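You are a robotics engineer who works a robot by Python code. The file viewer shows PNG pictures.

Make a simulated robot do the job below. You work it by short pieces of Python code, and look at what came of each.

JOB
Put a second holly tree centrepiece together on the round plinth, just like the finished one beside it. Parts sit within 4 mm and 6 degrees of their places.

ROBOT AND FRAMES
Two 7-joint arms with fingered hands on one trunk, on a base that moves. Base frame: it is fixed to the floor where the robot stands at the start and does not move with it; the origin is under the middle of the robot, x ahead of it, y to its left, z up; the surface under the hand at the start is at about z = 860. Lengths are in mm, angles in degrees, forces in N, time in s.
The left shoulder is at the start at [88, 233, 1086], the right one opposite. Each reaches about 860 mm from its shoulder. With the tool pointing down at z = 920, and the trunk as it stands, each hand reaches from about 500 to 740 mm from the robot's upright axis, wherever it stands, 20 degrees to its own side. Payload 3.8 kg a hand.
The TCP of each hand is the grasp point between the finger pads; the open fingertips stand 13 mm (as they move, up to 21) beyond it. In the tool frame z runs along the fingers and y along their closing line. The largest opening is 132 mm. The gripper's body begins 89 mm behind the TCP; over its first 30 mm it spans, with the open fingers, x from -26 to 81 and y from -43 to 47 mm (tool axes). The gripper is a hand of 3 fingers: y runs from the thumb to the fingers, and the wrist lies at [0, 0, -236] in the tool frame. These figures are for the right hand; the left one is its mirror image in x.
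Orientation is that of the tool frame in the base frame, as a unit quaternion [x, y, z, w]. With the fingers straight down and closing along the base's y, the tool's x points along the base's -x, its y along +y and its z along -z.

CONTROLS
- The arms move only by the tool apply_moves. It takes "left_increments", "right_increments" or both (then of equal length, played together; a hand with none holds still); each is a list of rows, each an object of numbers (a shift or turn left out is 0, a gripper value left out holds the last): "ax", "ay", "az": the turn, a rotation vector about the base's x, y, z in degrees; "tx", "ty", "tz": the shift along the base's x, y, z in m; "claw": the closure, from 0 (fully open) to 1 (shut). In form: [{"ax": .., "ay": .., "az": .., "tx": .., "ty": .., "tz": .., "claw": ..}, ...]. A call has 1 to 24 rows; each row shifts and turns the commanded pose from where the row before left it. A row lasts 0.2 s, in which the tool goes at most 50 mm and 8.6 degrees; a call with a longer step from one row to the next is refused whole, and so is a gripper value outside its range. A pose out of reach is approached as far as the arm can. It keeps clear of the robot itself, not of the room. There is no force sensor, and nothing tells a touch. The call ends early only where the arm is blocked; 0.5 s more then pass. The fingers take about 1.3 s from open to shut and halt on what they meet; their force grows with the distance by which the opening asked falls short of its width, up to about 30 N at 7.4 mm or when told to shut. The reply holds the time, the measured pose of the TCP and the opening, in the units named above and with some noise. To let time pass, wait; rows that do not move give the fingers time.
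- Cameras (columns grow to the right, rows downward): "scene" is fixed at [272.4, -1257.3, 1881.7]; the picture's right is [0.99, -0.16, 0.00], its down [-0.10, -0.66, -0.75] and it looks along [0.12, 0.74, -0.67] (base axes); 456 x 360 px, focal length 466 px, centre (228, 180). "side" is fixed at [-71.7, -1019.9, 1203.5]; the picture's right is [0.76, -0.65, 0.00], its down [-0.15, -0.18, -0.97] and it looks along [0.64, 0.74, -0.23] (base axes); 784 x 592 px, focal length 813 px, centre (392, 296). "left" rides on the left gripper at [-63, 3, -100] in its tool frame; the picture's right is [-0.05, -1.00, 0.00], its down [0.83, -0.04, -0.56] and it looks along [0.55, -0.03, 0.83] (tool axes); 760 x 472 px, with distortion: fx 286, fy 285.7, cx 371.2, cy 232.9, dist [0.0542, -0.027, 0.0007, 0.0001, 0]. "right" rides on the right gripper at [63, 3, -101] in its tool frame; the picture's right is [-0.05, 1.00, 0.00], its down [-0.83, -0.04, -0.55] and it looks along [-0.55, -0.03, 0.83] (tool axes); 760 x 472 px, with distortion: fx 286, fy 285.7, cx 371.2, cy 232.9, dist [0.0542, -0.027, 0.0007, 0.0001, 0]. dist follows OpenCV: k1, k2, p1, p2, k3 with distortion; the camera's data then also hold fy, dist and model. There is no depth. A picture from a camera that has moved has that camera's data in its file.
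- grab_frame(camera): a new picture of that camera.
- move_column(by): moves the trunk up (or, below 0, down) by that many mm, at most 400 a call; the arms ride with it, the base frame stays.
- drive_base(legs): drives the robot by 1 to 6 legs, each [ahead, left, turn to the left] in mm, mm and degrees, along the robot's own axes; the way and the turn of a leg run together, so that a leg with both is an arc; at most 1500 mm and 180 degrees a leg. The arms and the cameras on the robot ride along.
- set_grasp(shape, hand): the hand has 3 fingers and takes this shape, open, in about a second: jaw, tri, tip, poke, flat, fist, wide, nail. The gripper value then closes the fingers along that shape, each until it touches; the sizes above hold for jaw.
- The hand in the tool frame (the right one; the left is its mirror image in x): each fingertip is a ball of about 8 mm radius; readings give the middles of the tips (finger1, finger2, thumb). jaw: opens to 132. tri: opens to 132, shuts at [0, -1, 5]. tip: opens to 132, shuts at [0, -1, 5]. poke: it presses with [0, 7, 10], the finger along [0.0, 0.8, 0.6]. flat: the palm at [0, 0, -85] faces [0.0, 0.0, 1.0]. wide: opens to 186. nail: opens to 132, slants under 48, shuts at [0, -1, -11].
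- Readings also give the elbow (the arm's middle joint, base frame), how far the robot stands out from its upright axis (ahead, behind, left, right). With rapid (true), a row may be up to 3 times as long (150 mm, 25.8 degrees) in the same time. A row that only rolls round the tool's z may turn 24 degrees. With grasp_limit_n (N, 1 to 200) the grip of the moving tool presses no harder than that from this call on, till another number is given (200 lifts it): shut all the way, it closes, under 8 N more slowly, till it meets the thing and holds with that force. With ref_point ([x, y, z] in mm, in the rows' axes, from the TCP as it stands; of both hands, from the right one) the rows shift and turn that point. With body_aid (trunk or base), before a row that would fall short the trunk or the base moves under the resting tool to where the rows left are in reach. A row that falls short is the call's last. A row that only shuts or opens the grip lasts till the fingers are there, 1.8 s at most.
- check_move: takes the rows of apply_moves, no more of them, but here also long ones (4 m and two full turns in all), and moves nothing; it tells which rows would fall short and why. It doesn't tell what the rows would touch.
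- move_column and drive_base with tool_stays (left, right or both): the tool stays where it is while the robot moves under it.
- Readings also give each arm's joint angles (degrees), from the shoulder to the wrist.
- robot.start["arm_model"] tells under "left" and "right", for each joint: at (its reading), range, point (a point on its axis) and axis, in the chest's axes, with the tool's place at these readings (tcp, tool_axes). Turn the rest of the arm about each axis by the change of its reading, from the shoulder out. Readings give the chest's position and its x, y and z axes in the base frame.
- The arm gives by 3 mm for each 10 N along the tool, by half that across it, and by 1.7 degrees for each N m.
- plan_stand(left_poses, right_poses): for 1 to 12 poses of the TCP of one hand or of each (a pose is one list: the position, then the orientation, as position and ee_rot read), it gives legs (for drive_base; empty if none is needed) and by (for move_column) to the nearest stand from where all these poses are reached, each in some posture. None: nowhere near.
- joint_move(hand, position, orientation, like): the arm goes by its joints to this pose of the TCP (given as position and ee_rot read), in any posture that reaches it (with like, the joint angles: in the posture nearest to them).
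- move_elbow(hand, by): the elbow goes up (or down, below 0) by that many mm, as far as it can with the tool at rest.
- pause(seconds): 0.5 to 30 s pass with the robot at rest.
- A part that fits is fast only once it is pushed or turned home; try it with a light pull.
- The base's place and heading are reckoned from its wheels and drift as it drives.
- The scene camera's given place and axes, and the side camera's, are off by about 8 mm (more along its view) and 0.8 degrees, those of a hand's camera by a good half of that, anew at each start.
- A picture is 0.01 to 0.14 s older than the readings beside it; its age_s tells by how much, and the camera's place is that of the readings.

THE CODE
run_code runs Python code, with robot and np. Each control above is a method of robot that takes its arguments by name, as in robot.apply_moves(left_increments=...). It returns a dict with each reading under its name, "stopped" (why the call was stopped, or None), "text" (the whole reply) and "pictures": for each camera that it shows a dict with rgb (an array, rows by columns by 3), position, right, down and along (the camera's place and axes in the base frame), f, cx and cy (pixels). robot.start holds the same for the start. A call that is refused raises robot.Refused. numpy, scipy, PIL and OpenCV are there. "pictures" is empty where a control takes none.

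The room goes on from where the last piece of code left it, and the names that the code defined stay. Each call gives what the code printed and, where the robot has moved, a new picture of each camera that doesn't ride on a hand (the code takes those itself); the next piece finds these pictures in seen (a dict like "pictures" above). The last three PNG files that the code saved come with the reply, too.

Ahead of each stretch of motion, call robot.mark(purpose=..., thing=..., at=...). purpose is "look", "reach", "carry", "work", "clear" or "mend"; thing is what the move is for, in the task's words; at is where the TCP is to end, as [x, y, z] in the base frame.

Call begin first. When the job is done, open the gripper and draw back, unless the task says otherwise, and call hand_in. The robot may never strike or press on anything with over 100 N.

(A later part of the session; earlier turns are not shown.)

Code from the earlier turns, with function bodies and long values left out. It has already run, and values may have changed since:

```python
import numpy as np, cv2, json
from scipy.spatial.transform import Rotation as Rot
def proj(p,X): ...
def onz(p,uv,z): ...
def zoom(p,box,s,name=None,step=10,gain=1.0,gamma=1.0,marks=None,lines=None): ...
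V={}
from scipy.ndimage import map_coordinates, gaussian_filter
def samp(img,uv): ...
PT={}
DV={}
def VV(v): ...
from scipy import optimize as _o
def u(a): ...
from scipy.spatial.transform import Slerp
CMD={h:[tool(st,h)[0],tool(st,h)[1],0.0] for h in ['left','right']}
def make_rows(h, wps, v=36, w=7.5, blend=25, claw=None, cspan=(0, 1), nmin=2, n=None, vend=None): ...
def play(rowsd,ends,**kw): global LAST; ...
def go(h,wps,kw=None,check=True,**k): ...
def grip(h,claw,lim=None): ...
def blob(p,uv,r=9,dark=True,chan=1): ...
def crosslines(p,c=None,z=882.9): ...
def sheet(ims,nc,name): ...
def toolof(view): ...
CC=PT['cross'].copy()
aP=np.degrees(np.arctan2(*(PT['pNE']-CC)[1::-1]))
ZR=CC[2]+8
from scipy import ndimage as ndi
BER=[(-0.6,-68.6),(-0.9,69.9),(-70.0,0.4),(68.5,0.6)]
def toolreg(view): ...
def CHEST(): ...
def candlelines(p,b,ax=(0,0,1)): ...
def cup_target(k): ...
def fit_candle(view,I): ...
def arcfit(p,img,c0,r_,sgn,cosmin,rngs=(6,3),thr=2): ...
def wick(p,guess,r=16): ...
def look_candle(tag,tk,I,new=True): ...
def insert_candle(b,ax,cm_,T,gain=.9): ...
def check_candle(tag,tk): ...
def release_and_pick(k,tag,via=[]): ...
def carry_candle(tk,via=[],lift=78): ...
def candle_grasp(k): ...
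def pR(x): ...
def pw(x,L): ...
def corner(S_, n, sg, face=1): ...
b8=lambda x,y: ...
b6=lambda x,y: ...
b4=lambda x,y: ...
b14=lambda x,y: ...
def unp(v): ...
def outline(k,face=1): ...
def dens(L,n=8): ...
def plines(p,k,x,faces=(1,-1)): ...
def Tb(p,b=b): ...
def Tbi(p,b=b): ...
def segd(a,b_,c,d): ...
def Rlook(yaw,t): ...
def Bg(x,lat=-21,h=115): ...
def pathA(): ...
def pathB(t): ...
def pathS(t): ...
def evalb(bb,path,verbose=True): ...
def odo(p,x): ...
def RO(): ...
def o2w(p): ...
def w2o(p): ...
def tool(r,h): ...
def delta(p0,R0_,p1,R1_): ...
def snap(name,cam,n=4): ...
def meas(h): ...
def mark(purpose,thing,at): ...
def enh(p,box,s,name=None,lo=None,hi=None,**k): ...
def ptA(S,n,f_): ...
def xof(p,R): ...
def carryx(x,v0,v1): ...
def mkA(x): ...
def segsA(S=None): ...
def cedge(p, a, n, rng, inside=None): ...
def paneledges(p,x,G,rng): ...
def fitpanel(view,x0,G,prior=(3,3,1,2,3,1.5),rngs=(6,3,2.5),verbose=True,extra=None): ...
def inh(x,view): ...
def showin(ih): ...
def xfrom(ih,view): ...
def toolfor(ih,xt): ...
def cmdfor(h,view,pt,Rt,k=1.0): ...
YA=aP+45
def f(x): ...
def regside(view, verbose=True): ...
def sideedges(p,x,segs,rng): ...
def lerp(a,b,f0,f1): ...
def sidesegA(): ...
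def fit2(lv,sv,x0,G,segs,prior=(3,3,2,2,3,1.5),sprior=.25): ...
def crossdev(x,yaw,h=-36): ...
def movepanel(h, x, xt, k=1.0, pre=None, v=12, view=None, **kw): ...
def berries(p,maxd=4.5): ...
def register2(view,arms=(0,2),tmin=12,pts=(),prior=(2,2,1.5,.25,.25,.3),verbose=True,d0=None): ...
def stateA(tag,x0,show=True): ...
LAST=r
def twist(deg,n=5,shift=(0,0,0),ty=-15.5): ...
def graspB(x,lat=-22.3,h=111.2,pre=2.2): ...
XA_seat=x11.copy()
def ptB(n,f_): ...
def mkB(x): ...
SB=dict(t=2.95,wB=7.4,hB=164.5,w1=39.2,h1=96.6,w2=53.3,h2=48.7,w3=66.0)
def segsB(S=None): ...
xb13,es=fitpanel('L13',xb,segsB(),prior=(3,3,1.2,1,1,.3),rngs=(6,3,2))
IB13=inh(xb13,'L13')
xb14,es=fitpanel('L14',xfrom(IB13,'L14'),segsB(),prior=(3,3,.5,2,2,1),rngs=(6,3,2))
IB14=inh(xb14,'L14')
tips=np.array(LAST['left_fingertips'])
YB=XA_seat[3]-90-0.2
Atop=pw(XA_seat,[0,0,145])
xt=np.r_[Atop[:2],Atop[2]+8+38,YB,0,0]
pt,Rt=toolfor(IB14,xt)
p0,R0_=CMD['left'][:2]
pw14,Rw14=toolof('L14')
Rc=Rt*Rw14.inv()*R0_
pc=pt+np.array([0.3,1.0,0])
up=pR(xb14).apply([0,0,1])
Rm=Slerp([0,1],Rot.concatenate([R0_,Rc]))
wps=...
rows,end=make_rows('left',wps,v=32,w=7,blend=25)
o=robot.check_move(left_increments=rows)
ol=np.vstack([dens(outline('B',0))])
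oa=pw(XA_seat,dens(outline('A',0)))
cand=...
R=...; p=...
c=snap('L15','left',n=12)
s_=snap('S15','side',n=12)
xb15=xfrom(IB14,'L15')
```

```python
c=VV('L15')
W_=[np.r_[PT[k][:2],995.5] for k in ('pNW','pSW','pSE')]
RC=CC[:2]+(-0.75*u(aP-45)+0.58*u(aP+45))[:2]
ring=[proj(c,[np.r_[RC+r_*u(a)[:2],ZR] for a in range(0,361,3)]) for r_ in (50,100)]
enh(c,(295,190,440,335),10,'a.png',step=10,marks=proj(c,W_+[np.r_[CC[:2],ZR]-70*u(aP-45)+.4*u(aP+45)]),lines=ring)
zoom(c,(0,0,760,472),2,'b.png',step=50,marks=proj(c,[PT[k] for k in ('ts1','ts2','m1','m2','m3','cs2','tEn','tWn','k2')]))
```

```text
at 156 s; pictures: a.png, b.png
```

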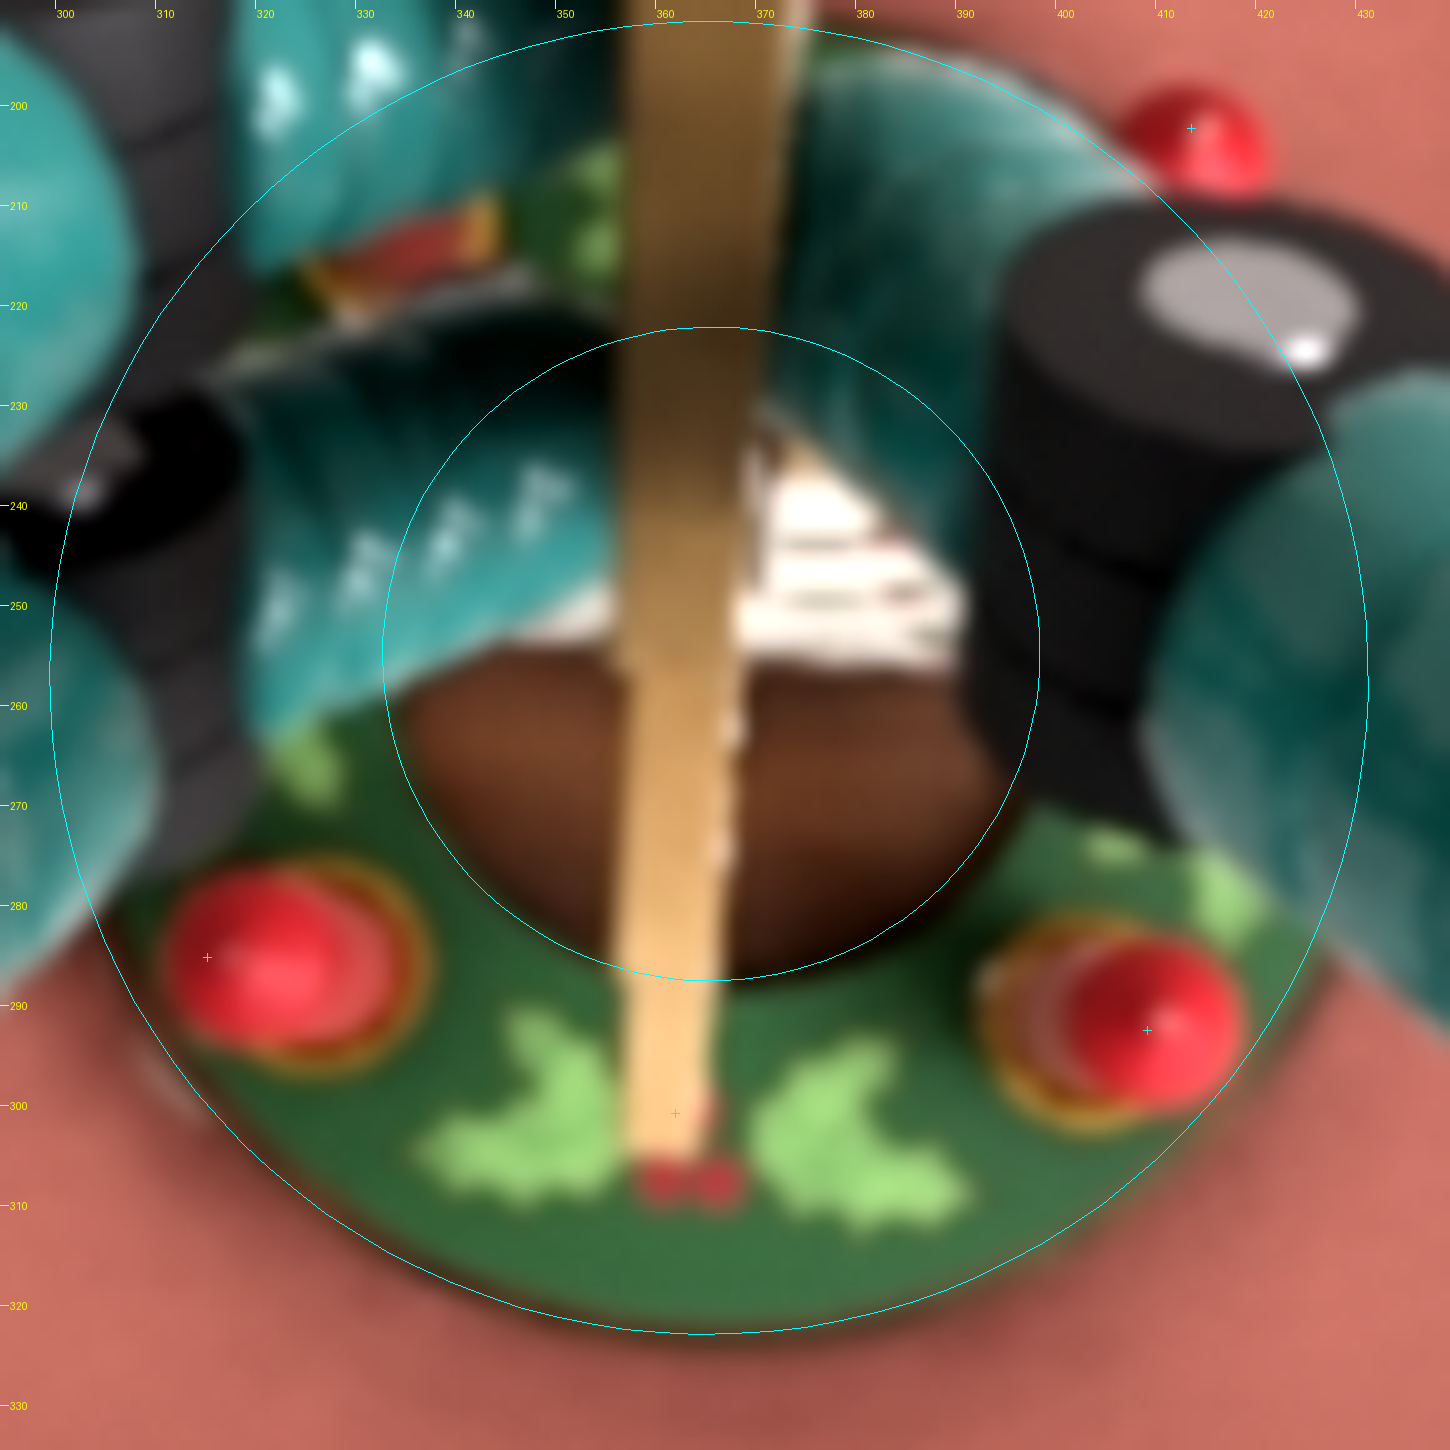

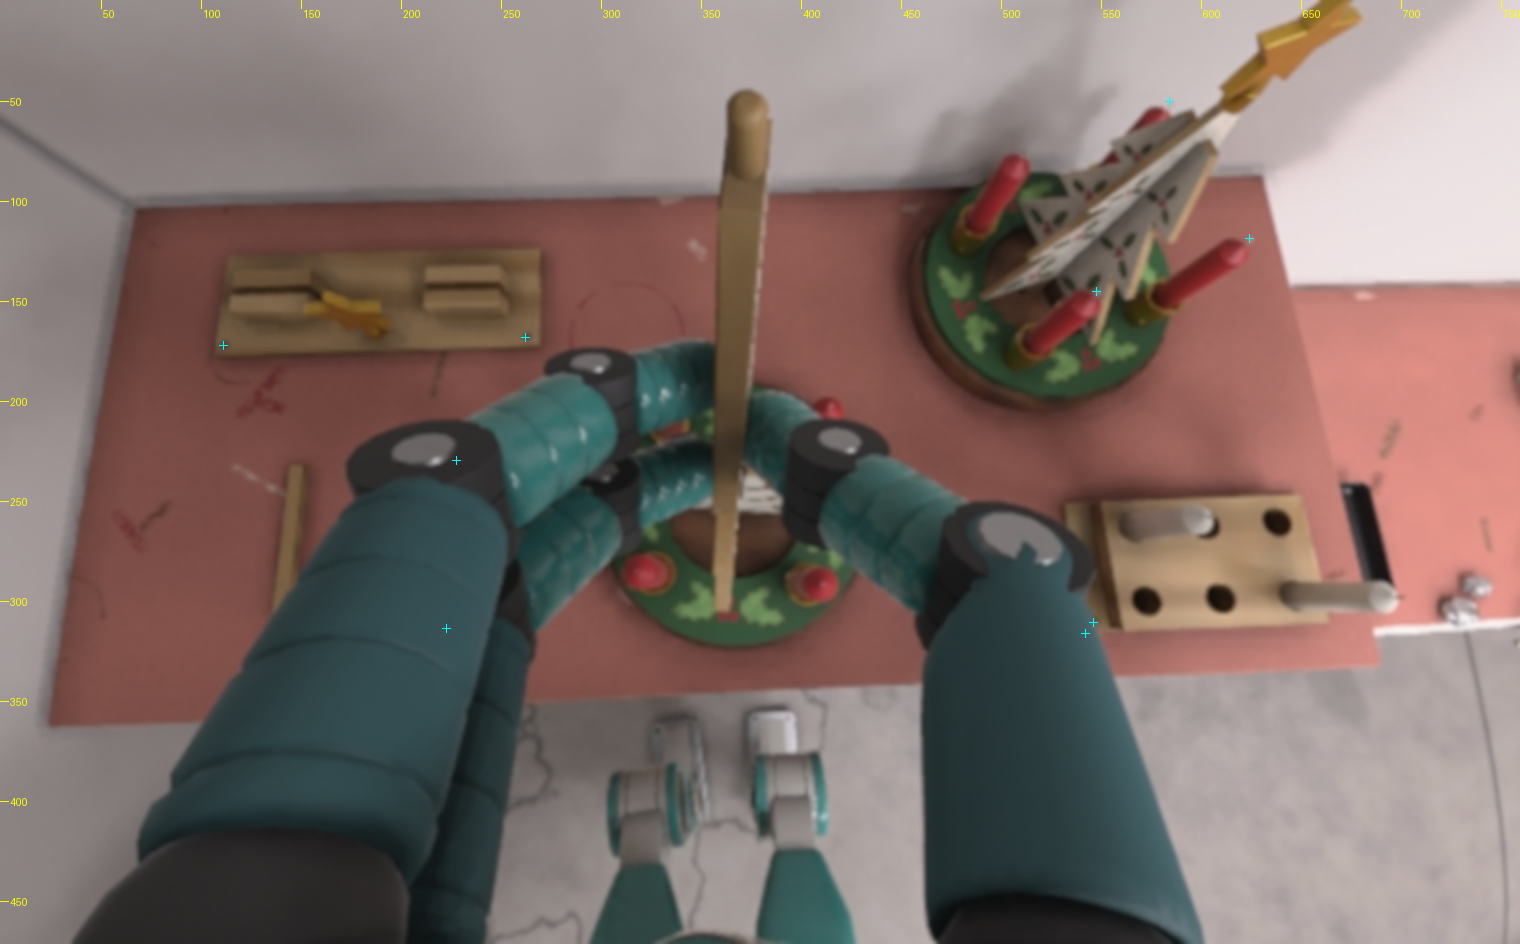

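```python
ex,ey=u(aP-45),u(aP+45)
# the outer pair of the west berries, from the earlier close view
c6=VV('L6'); bw=[onz(c6,blob(c6,uv,r=7,dark=False,chan=0)[0],ZR) for uv in ((257.5,121.5),(259,133.5))]; print([((b_-CC)@ex,(b_-CC)@ey) for b_ in bw])
pts=[(W_[0],(317.8,285.3),.7),(W_[1],(411.4,291.8),.7),(W_[2],(415.2,202.0),.9),(bw[0],(360.8,307.6),.35),(bw[1],(366.2,307.8),.35),
     (np.r_[PT['gNW'][:2],924],(326.3,286.3),.5),(np.r_[PT['gSW'][:2],924],(403.5,291.8),.5),(PT['ts1'],blob(c,(263.3,167.6),r=5,chan=0)[0],.6)]
_b=berries; berries=lambda p:[]
register2('L15',arms=(),pts=pts); berries=_b
def sidesegB(top=False,low=True):
    t=SB['t']; o=[]
    for sg in (1,-1):
        o+=[(*lerp((sg*SB['w3'],-t,0),(sg*33.1,-t,SB['h2']),.08,.9),6)] if sg==1 else []
        o+=[((sg*60,-t,0),(sg*26,-t,0),4),((sg*49,-t,SB['h2']),(sg*38,-t,SB['h2']),2)]
        if low: o+=[((sg*18,-t,0),(sg*7,-t,0),2)]
    o+=[(*lerp((SB['w2'],-t,SB['h2']),(21.9,-t,SB['h1']),.08,.9),6)]
    return o
xb15=xfrom(IB14,'L15')
xb15f,es=fitpanel('L15',xb15,segsB(),prior=(3,3,1,2,2,1),rngs=(4,2.5,2))
xb15g,el,es=fit2('L15','S15',xb15f,segsB(),sidesegB(),prior=(3,3,2,1,1,1)); IB15=inh(xb15g,'L15'); showin(IB14); showin(IB15)
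def devB(x,h=-36,XA_=None):
    XA_=XA_seat if XA_ is None else XA_; P=pw(x,[0,0,h]); L=pR(XA_).inv().apply(P-XA_[:3]); print('B h=%g in A frame: along A %.2f across A %.2f  height %.2f; yaw err %.2f lean %.2f %.2f'%(h,*L,x[3]+90-XA_[3],x[4],x[5]))
devB(xb15f); devB(xb15g); devB(xb15g,59)
s_=VV('S15'); c=VV('L15')
enh(s_,(295,175,355,240),16,'a.png',step=5,marks=es,lines=plines(s_,'B',xb15g,(-1,))+plines(s_,'A',XA_seat,(1,-1)))
enh(c,(340,220,400,270),20,'b.png',step=5,lines=plines(c,'A',XA_seat,(1,)))
```

```text
[(np.float64(-79.98710598293961), np.float64(3.9372104913824426)), (np.float64(-79.96146716281672), np.float64(-3.4695543441418453))]
reg L15 [-0.2, 1.77, 0.88, 0.1, -0.11, -0.46] berries 0 edges 0 res [-0.4, 0.2, -0.2, 0.2, -0.5, 0.0, 0.5, 0.0, -0.6, 0.4, 0.4, -0.2, 0.2, -0.0, 0.1, -5.4] rms 1.39
L15 x [516.35, -214.63, 1094.46, -22.0, 0.15, 0.09] sd [0.53, 1.1, 0.71, 1.0, 0.36, 0.24] n 53 rms 0.66
x [516.2, -215.27, 1095.43, -22.54, -0.04, -0.18, -0.01, -0.13, 0.02, -0.01] sd [0.48, 0.66, 0.31, 0.62, 0.22, 0.11, 0.22, 0.25, 0.28, 0.28] n 54 28 rms 1.15 0.66
in hand: origin [63.15, -2.89, 98.37] trunk end [90.06, -3.25, 125.2] rot [-1.46, 45.07, -2.05]
in hand: origin [63.04, -4.65, 98.09] trunk end [89.99, -5.52, 124.86] rot [-2.29, 45.16, -1.99]
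B h=-36 in A frame: along A 0.32 across A 0.05  height 155.24; yaw err -0.81 lean 0.15 0.09
B h=-36 in A frame: along A -0.45 across A -0.21  height 156.21; yaw err -1.35 lean -0.04 -0.18
B h=59 in A frame: along A -0.46 across A -0.32  height 251.21; yaw err -1.35 lean -0.04 -0.18
at 156 s; pictures: a.png, b.png
```

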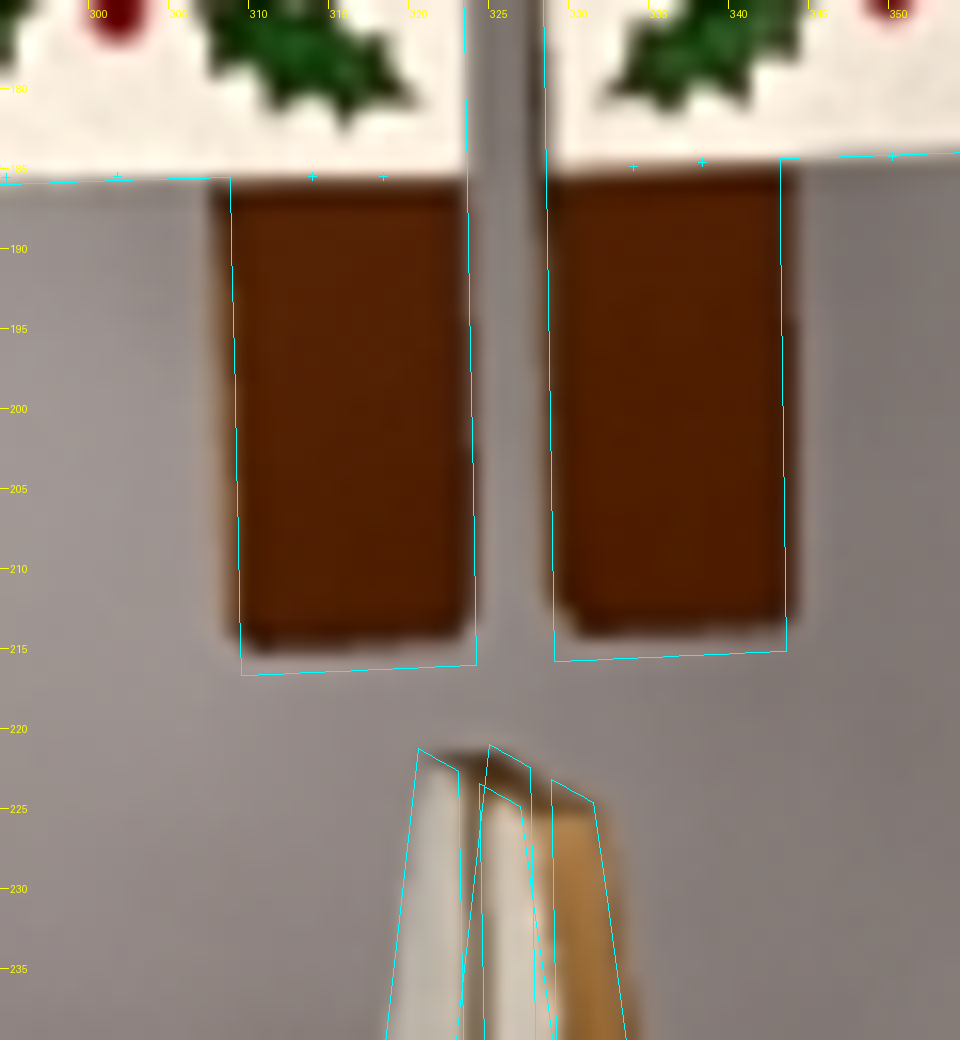

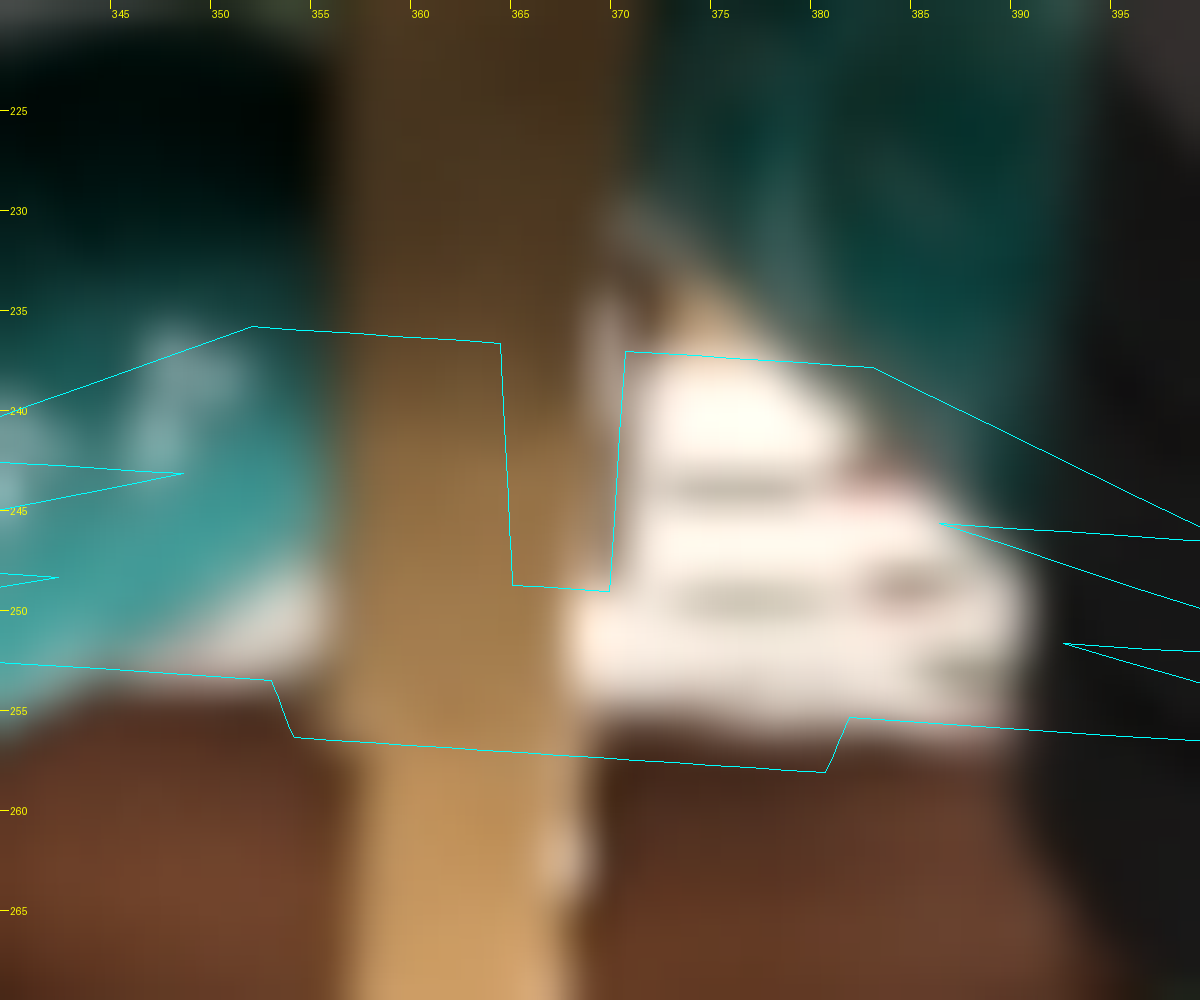

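```python
def lowerB(x,view,L,dxy=(0,0),yaw=None,lean=None,v=12,first=3.0):
    xt=x.copy(); xt[:2]+=dxy
    if yaw is not None: xt[3]=yaw
    if lean is not None: xt[4:6]=lean
    dz=903.2+L-x[2]; xt[2]=x[2]-first
    pc,Rc=movepanel('left',x,xt,view=view)
    return go('left',[(pc,Rc),(pc+[0,0,dz+first],Rc)],v=v,blend=first,check=True)
r=lowerB(xb15g,'L15',166,dxy=(0.3*ex+0.1*ey)[:2],yaw=xb15g[3]+0.9,v=7,first=5)
def stateB(tag,IH,pts=(),low=True,show=True,box=(270,130,385,370),s=5):
    c=snap('L'+tag,'left',n=10); s_=snap('S'+tag,'side',n=10)
    x=xfrom(IH,'L'+tag); xf,es=fitpanel('L'+tag,x,segsB(),prior=(3,3,1,2,2,1),rngs=(4,2.5,2),verbose=False); ih=inh(xf,'L'+tag); showin(ih)
    # side camera alone: in-plane shift, height, in-plane lean
    xs=xf.copy()
    for rng in (3,2,1.5):
        E=sideedges(s_,xs,sidesegB(low=low),rng); A=[np.array([e[i] for e in E]) for i in range(4)]
        def mk(z): y=xf.copy(); y[:3]+=z[0]*u(xf[3])+[0,0,z[1]]; y[5]+=z[2]; return y
        z=_o.least_squares(lambda z:((proj(s_,pw(mk(z),A[0]))-A[1])*A[2]).sum(1)/.35,np.zeros(3),loss='soft_l1').x; xs=mk(z)
    print('reading-based',xf.round(2).tolist(),'side',xs.round(2).tolist(),'lift %.1f'%(xs[2]-903.2))
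    if show: sheet([enh(c,(290,20,440,420),3,step=20),zoom(s_,box,s,lines=plines(s_,'B',xs,(-1,))+plines(s_,'A',XA_seat,(1,)),gamma=.8),zoom(s_,box,s,gamma=.8)],3,'b.png')
    return xs,ih
IB15f=inh(xb15f,'L15'); showin(IB15f)
xb16,IB16=stateB('16',IB15f)
```

```text
left at [ 493.  -206.5 1183.2] err [-0.6 -2.1  1. ] rot err [-0.16, -0.08, -0.36] w 2.0 elbow [452.9, 123.0, 1327.7] q [159.0, 44.0, -73.0, 111.0, -87.0, 97.0, 6.0]
   tips [[-12.2, 6.2, 5.7], [11.9, 7.9, 4.8], [-1.1, -9.9, 4.2]]
t 157.3 chest [138.4, -80.3, 1075.8]
in hand: origin [63.79, -4.02, 98.73] trunk end [90.87, -4.76, 125.38] rot [-1.9, 45.44, -1.56]
in hand: origin [64.69, -5.51, 98.97] trunk end [91.92, -6.47, 125.46] rot [-2.78, 45.73, -2.75]
reading-based [515.65, -217.45, 1067.15, -22.12, -0.7, 0.39] side [515.47, -217.38, 1069.15, -22.12, -0.7, -0.28] lift 166.0
at 157 s; pictures: scene, side, b.png
```

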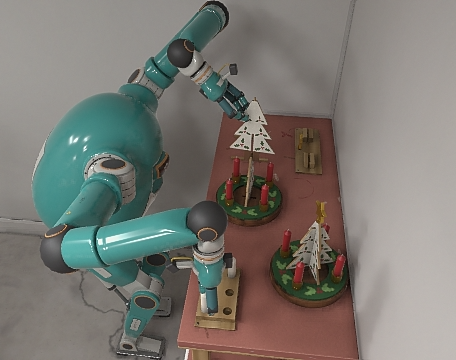

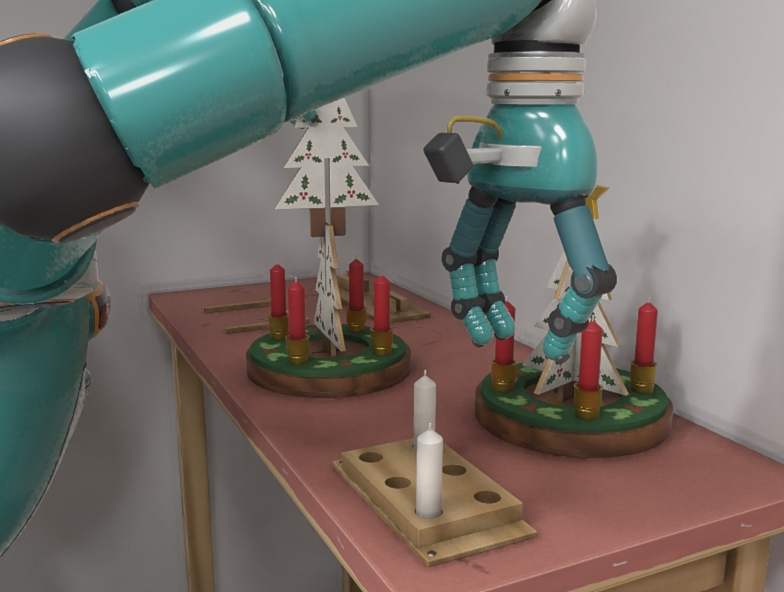

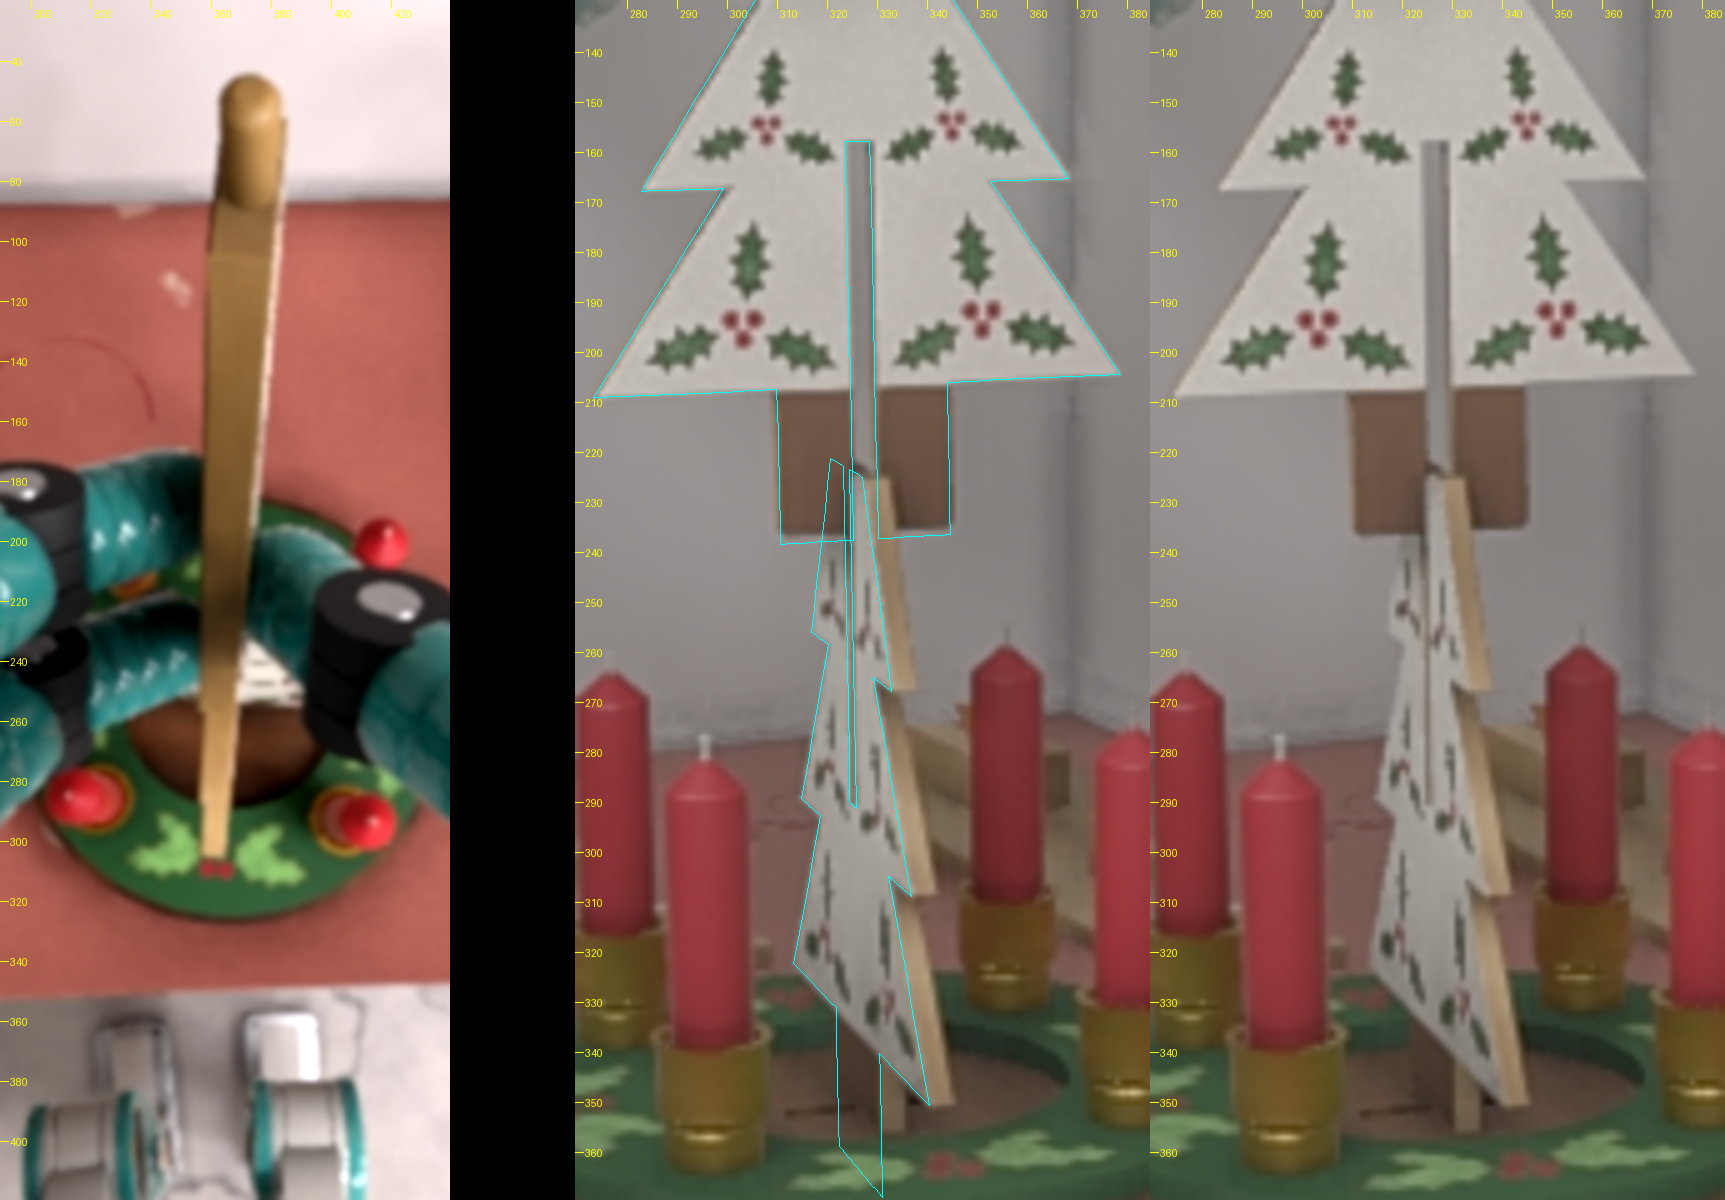

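```python
import cv2
def trackpts(v0,v1,Xs,half=7.0,rng=6,minc=.85):
    # patches on level planes through the points, matched between two hand views
    a,b_=VV(v0),VV(v1); out=[]; g=np.arange(-half,half+.01,.5); G=np.arange(-half-rng,half+rng+.01,.5)
    for X in Xs:
        def patch(p,g): 
            P=X+g[None,:,None]*ex+g[:,None,None]*ey; return samp(p['rgb'],proj(p,P.reshape(-1,3))).reshape(len(g),len(g),3).astype(np.float32)
        T,I=patch(a,g),patch(b_,G); T-=T.mean((0,1)); 
        m=cv2.matchTemplate(I,T,cv2.TM_CCOEFF_NORMED); j,i=np.unravel_index(m.argmax(),m.shape)
        if m.max()<minc or i in(0,m.shape[1]-1) or j in(0,m.shape[0]-1): continue
        di=.5*(m[j,i-1]-m[j,i+1])/(m[j,i-1]-2*m[j,i]+m[j,i+1]); dj=.5*(m[j-1,i]-m[j+1,i])/(m[j-1,i]-2*m[j,i]+m[j+1,i])
        Y=X+((i+di)*.5-rng)*ex+((j+dj)*.5-rng)*ey; out.append((X,proj(b_,Y)[0],.4))
    return out
FE=[np.r_[CC[:2],ZR]+a*ex+b_*ey for a,b_ in [(-82,32),(-82,-32),(-84,-20),(-84,22),(-62,24),(-62,-24)]]+[PT['ts1']]+[np.r_[PT[k][:2],986] for k in('pNW','pSW')]
def regB(view,ref,FE=FE):
    global berries
    DV[view]=np.zeros(6); pts=trackpts(ref,view,FE); _b=berries; berries=lambda p:[]
    register2(view,arms=(),pts=pts); berries=_b
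def shiftB(v0,v1):
    # how the held panel moved in the hand picture (px), at the peg and along the edge
    o=[]
    for (y0,y1) in ((40,75),(110,170),(262,300)):
        def pr(v): 
            a=V[v]['rgb'][y0:y1,335:405]; return np.linalg.norm(np.gradient(gaussian_filter(a,(1,1,0)),axis=1),axis=2)
        A,B=pr(v0),pr(v1); A=A-A.mean(); xs=np.arange(70); sc=[(A[:,15:55]*ndi.shift(B,(0,-d),order=1)[:,15:55]).sum() for d in np.arange(-6,6.01,.1)]; o.append(round(np.argmax(sc)*.1-6,1))
    return o
print('image shift',shiftB('L15','L16'))
regB('L16','L15')
for ih in (IB15f,IB15): devB(xfrom(ih,'L16')); devB(xfrom(ih,'L16'),59)
print(CMD['left'][0],toolreg('L16')[0],toolreg('L15')[0])
```

```text
image shift [np.float64(0.0), np.float64(0.0), np.float64(0.0)]
reg L16 [0.11, 0.78, -0.27, 0.15, -0.11, -0.45] berries 0 edges 0 res [-0.4, -0.2, -0.0, -0.1, 0.0, -0.1, 0.0, 0.0, 0.1, 0.5, -0.2, 0.2, 0.1, -0.5, 0.6, 0.1, -0.3, -0.0] rms 0.26
B h=-36 in A frame: along A -0.16 across A -0.66  height 128.54; yaw err 0.02 lean -0.16 0.04
B h=59 in A frame: along A 0.02 across A -1.14  height 223.54; yaw err 0.02 lean -0.16 0.04
B h=-36 in A frame: along A -0.92 across A -0.92  height 129.51; yaw err -0.51 lean -0.34 -0.23
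B h=59 in A frame: along A -0.43 across A -0.96  height 224.51; yaw err -0.51 lean -0.34 -0.23
[ 493.6 -204.4 1182.2] [ 493.5 -204.9 1182.5] [ 492.9 -204.6 1209.3]
at 157 s; pictures: none, as the robot has not moved
```

```python
p0,R0_=CMD['left'][:2]; d=0.5*u(YA)+0.6*u(YA+90)
zs=np.cumsum([6,12,16,16,12,8,6,5,4]); print(zs)
rows=[];p=p0
for k,z in enumerate(zs):
    p1=p0+d*min(1,(k+1)/3)-[0,0,z]; rows.append(delta(p,R0_,p1,R0_)); p=p1
o=robot.check_move(left_increments=rows); assert 'every row is in reach' in o['text']
r=play({'left':rows},{'left':[p,R0_,1.0]})
xb17,IB17=stateB('17',IB15f,low=False)
print('image shift',shiftB('L15','L17')); regB('L17','L16')
for ih in (IB15f,IB15): devB(xfrom(ih,'L17')); devB(xfrom(ih,'L17'),59)
```

```text
[ 6 18 34 50 62 70 76 81 85]
left at [ 493.4 -206.4 1096.9] err [ 0.2 -2.7 -0.3] rot err [-0.11, 0.06, 0.15] w 2.0 elbow [476.7, 104.4, 1298.5] q [153.0, 42.0, -77.0, 122.0, -95.0, 94.0, 17.0]
   tips [[-12.2, 6.2, 5.7], [11.9, 7.9, 4.8], [-1.1, -9.9, 4.2]]
t 159.4 chest [138.5, -80.3, 1075.8]
in hand: origin [64.43, -4.6, 98.8] trunk end [91.65, -5.41, 125.31] rot [-2.2, 45.71, -1.99]
reading-based [515.46, -215.05, 981.27, -20.75, -0.46, 0.48] side [516.63, -215.5, 982.77, -20.75, -0.46, -0.15] lift 79.6
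image shift [np.float64(0.0), np.float64(0.0), np.float64(0.0)]
reg L17 [2.32, -1.29, 1.31, 0.34, 0.1, -0.4] berries 0 edges 0 res [0.2, 0.2, -0.5, 0.3, -0.5, 0.3, 0.1, 0.2, -0.2, 0.0, -0.8, 0.2, 0.4, -0.2, 1.7, -2.0] rms 0.73
B h=-36 in A frame: along A 0.53 across A -0.72  height 43.69; yaw err 0.54 lean -0.06 0.41
B h=59 in A frame: along A 0.55 across A -1.81  height 138.69; yaw err 0.54 lean -0.06 0.41
B h=-36 in A frame: along A -0.23 across A -1.00  height 44.66; yaw err 0.00 lean -0.24 0.14
B h=59 in A frame: along A 0.09 across A -1.65  height 139.66; yaw err 0.00 lean -0.24 0.14
at 159 s; pictures: scene, side, b.png
```

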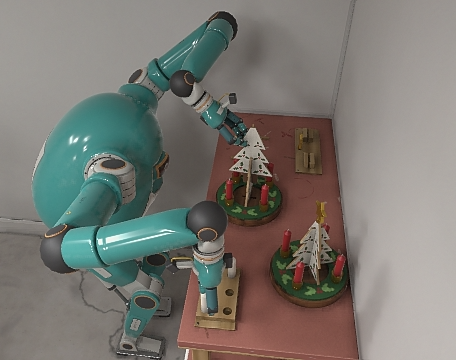

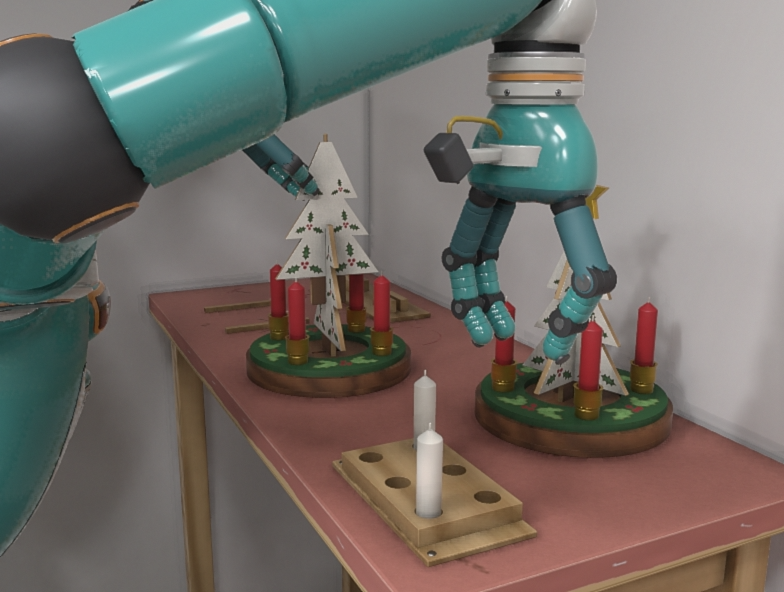

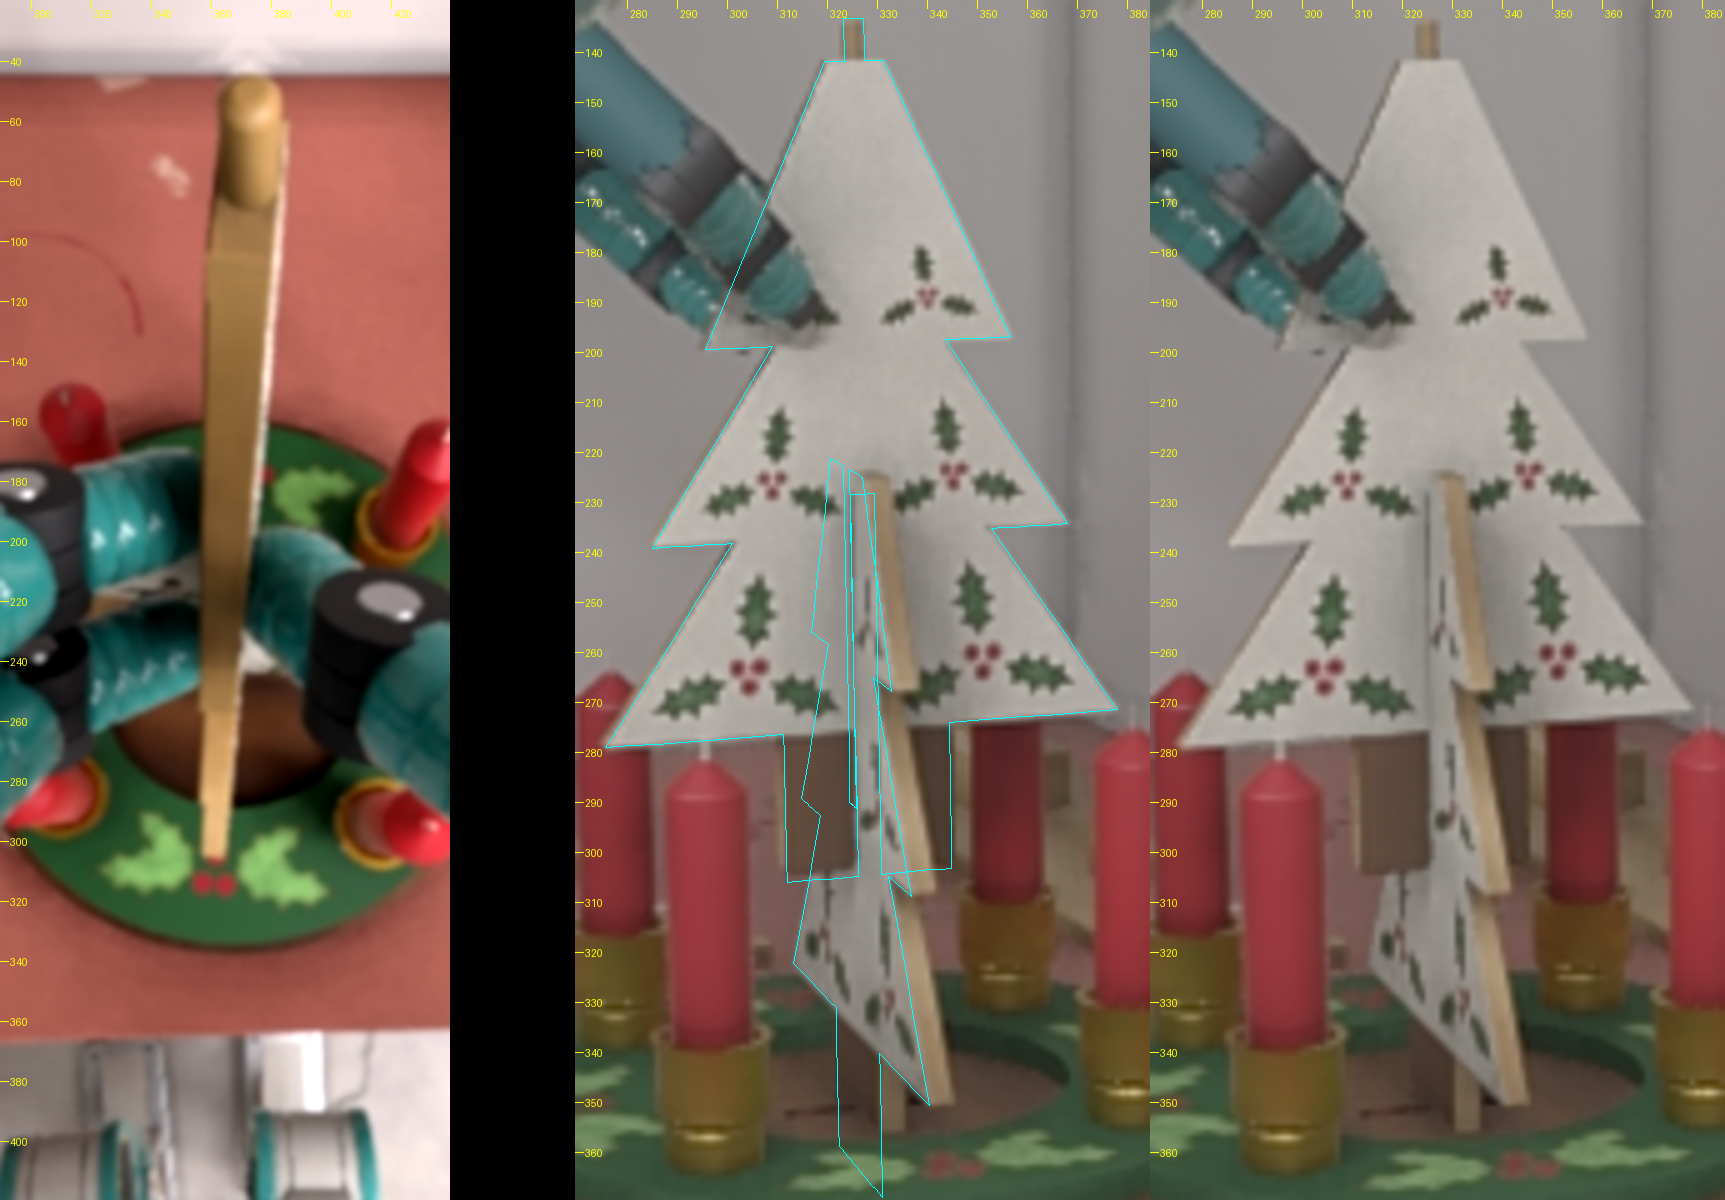

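```python
p0,R0_=CMD['left'][:2]
r=go('left',[(p0+0.3*u(YA+90)-[0,0,60],R0_)],v=15)
xb18,IB18=stateB('18',IB15f,low=False,show=False)
print('image shift',shiftB('L15','L18')); register2('L18',arms=())
c=VV('L18'); s_=VV('S18')
for ih in (IB15f,IB15): crossdev(xfrom(ih,'L18'),aP-45)
enh(c,(260,130,480,370),5,'a.png',step=20,lines=crosslines(c),marks=[proj(c,np.r_[CC[:2],ZR]+a*ex+b_*ey)[0] for a,b_ in BER]+list(proj(c,bw)))
sheet([enh(s_,(298,305,358,365),14,step=5,hi=150),enh(s_,(298,305,358,365),14,step=5,lines=plines(s_,'B',xb18,(-1,))+crosslines(s_),hi=150)],2,'b.png')
```

```text
left at [ 493.8 -204.8 1037.1] err [ 0.9 -1.2 -0.1] rot err [-0.09, 0.16, 0.15] w 1.9 elbow [489.3, 91.3, 1275.7] q [149.0, 39.0, -82.0, 127.0, -101.0, 92.0, 25.0]
   tips [[-12.1, 8.4, 5.2], [11.9, 7.9, 4.8], [-1.1, -9.9, 4.2]]
t 160.9 chest [137.5, -80.6, 1076.0]
in hand: origin [64.4, -5.41, 98.45] trunk end [91.62, -6.44, 124.94] rot [-2.77, 45.71, -2.45]
reading-based [515.85, -215.17, 922.37, -21.33, -0.8, 0.54] side [516.95, -215.61, 921.39, -21.33, -0.8, -0.44] lift 18.2
image shift [np.float64(-2.0), np.float64(0.0), np.float64(0.0)]
reg L18 [0.84, 0.54, -0.02, 0.04, -0.06, -0.01] berries 1 edges 0 res [-0.1, -0.0] rms 0.05
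trunk end: along 0.41 across 1.81 above 3.43; yaw err 1.24
trunk end: along 0.70 across 1.05 above 4.41; yaw err 0.71
at 161 s; pictures: scene, side, a.png, b.png
```

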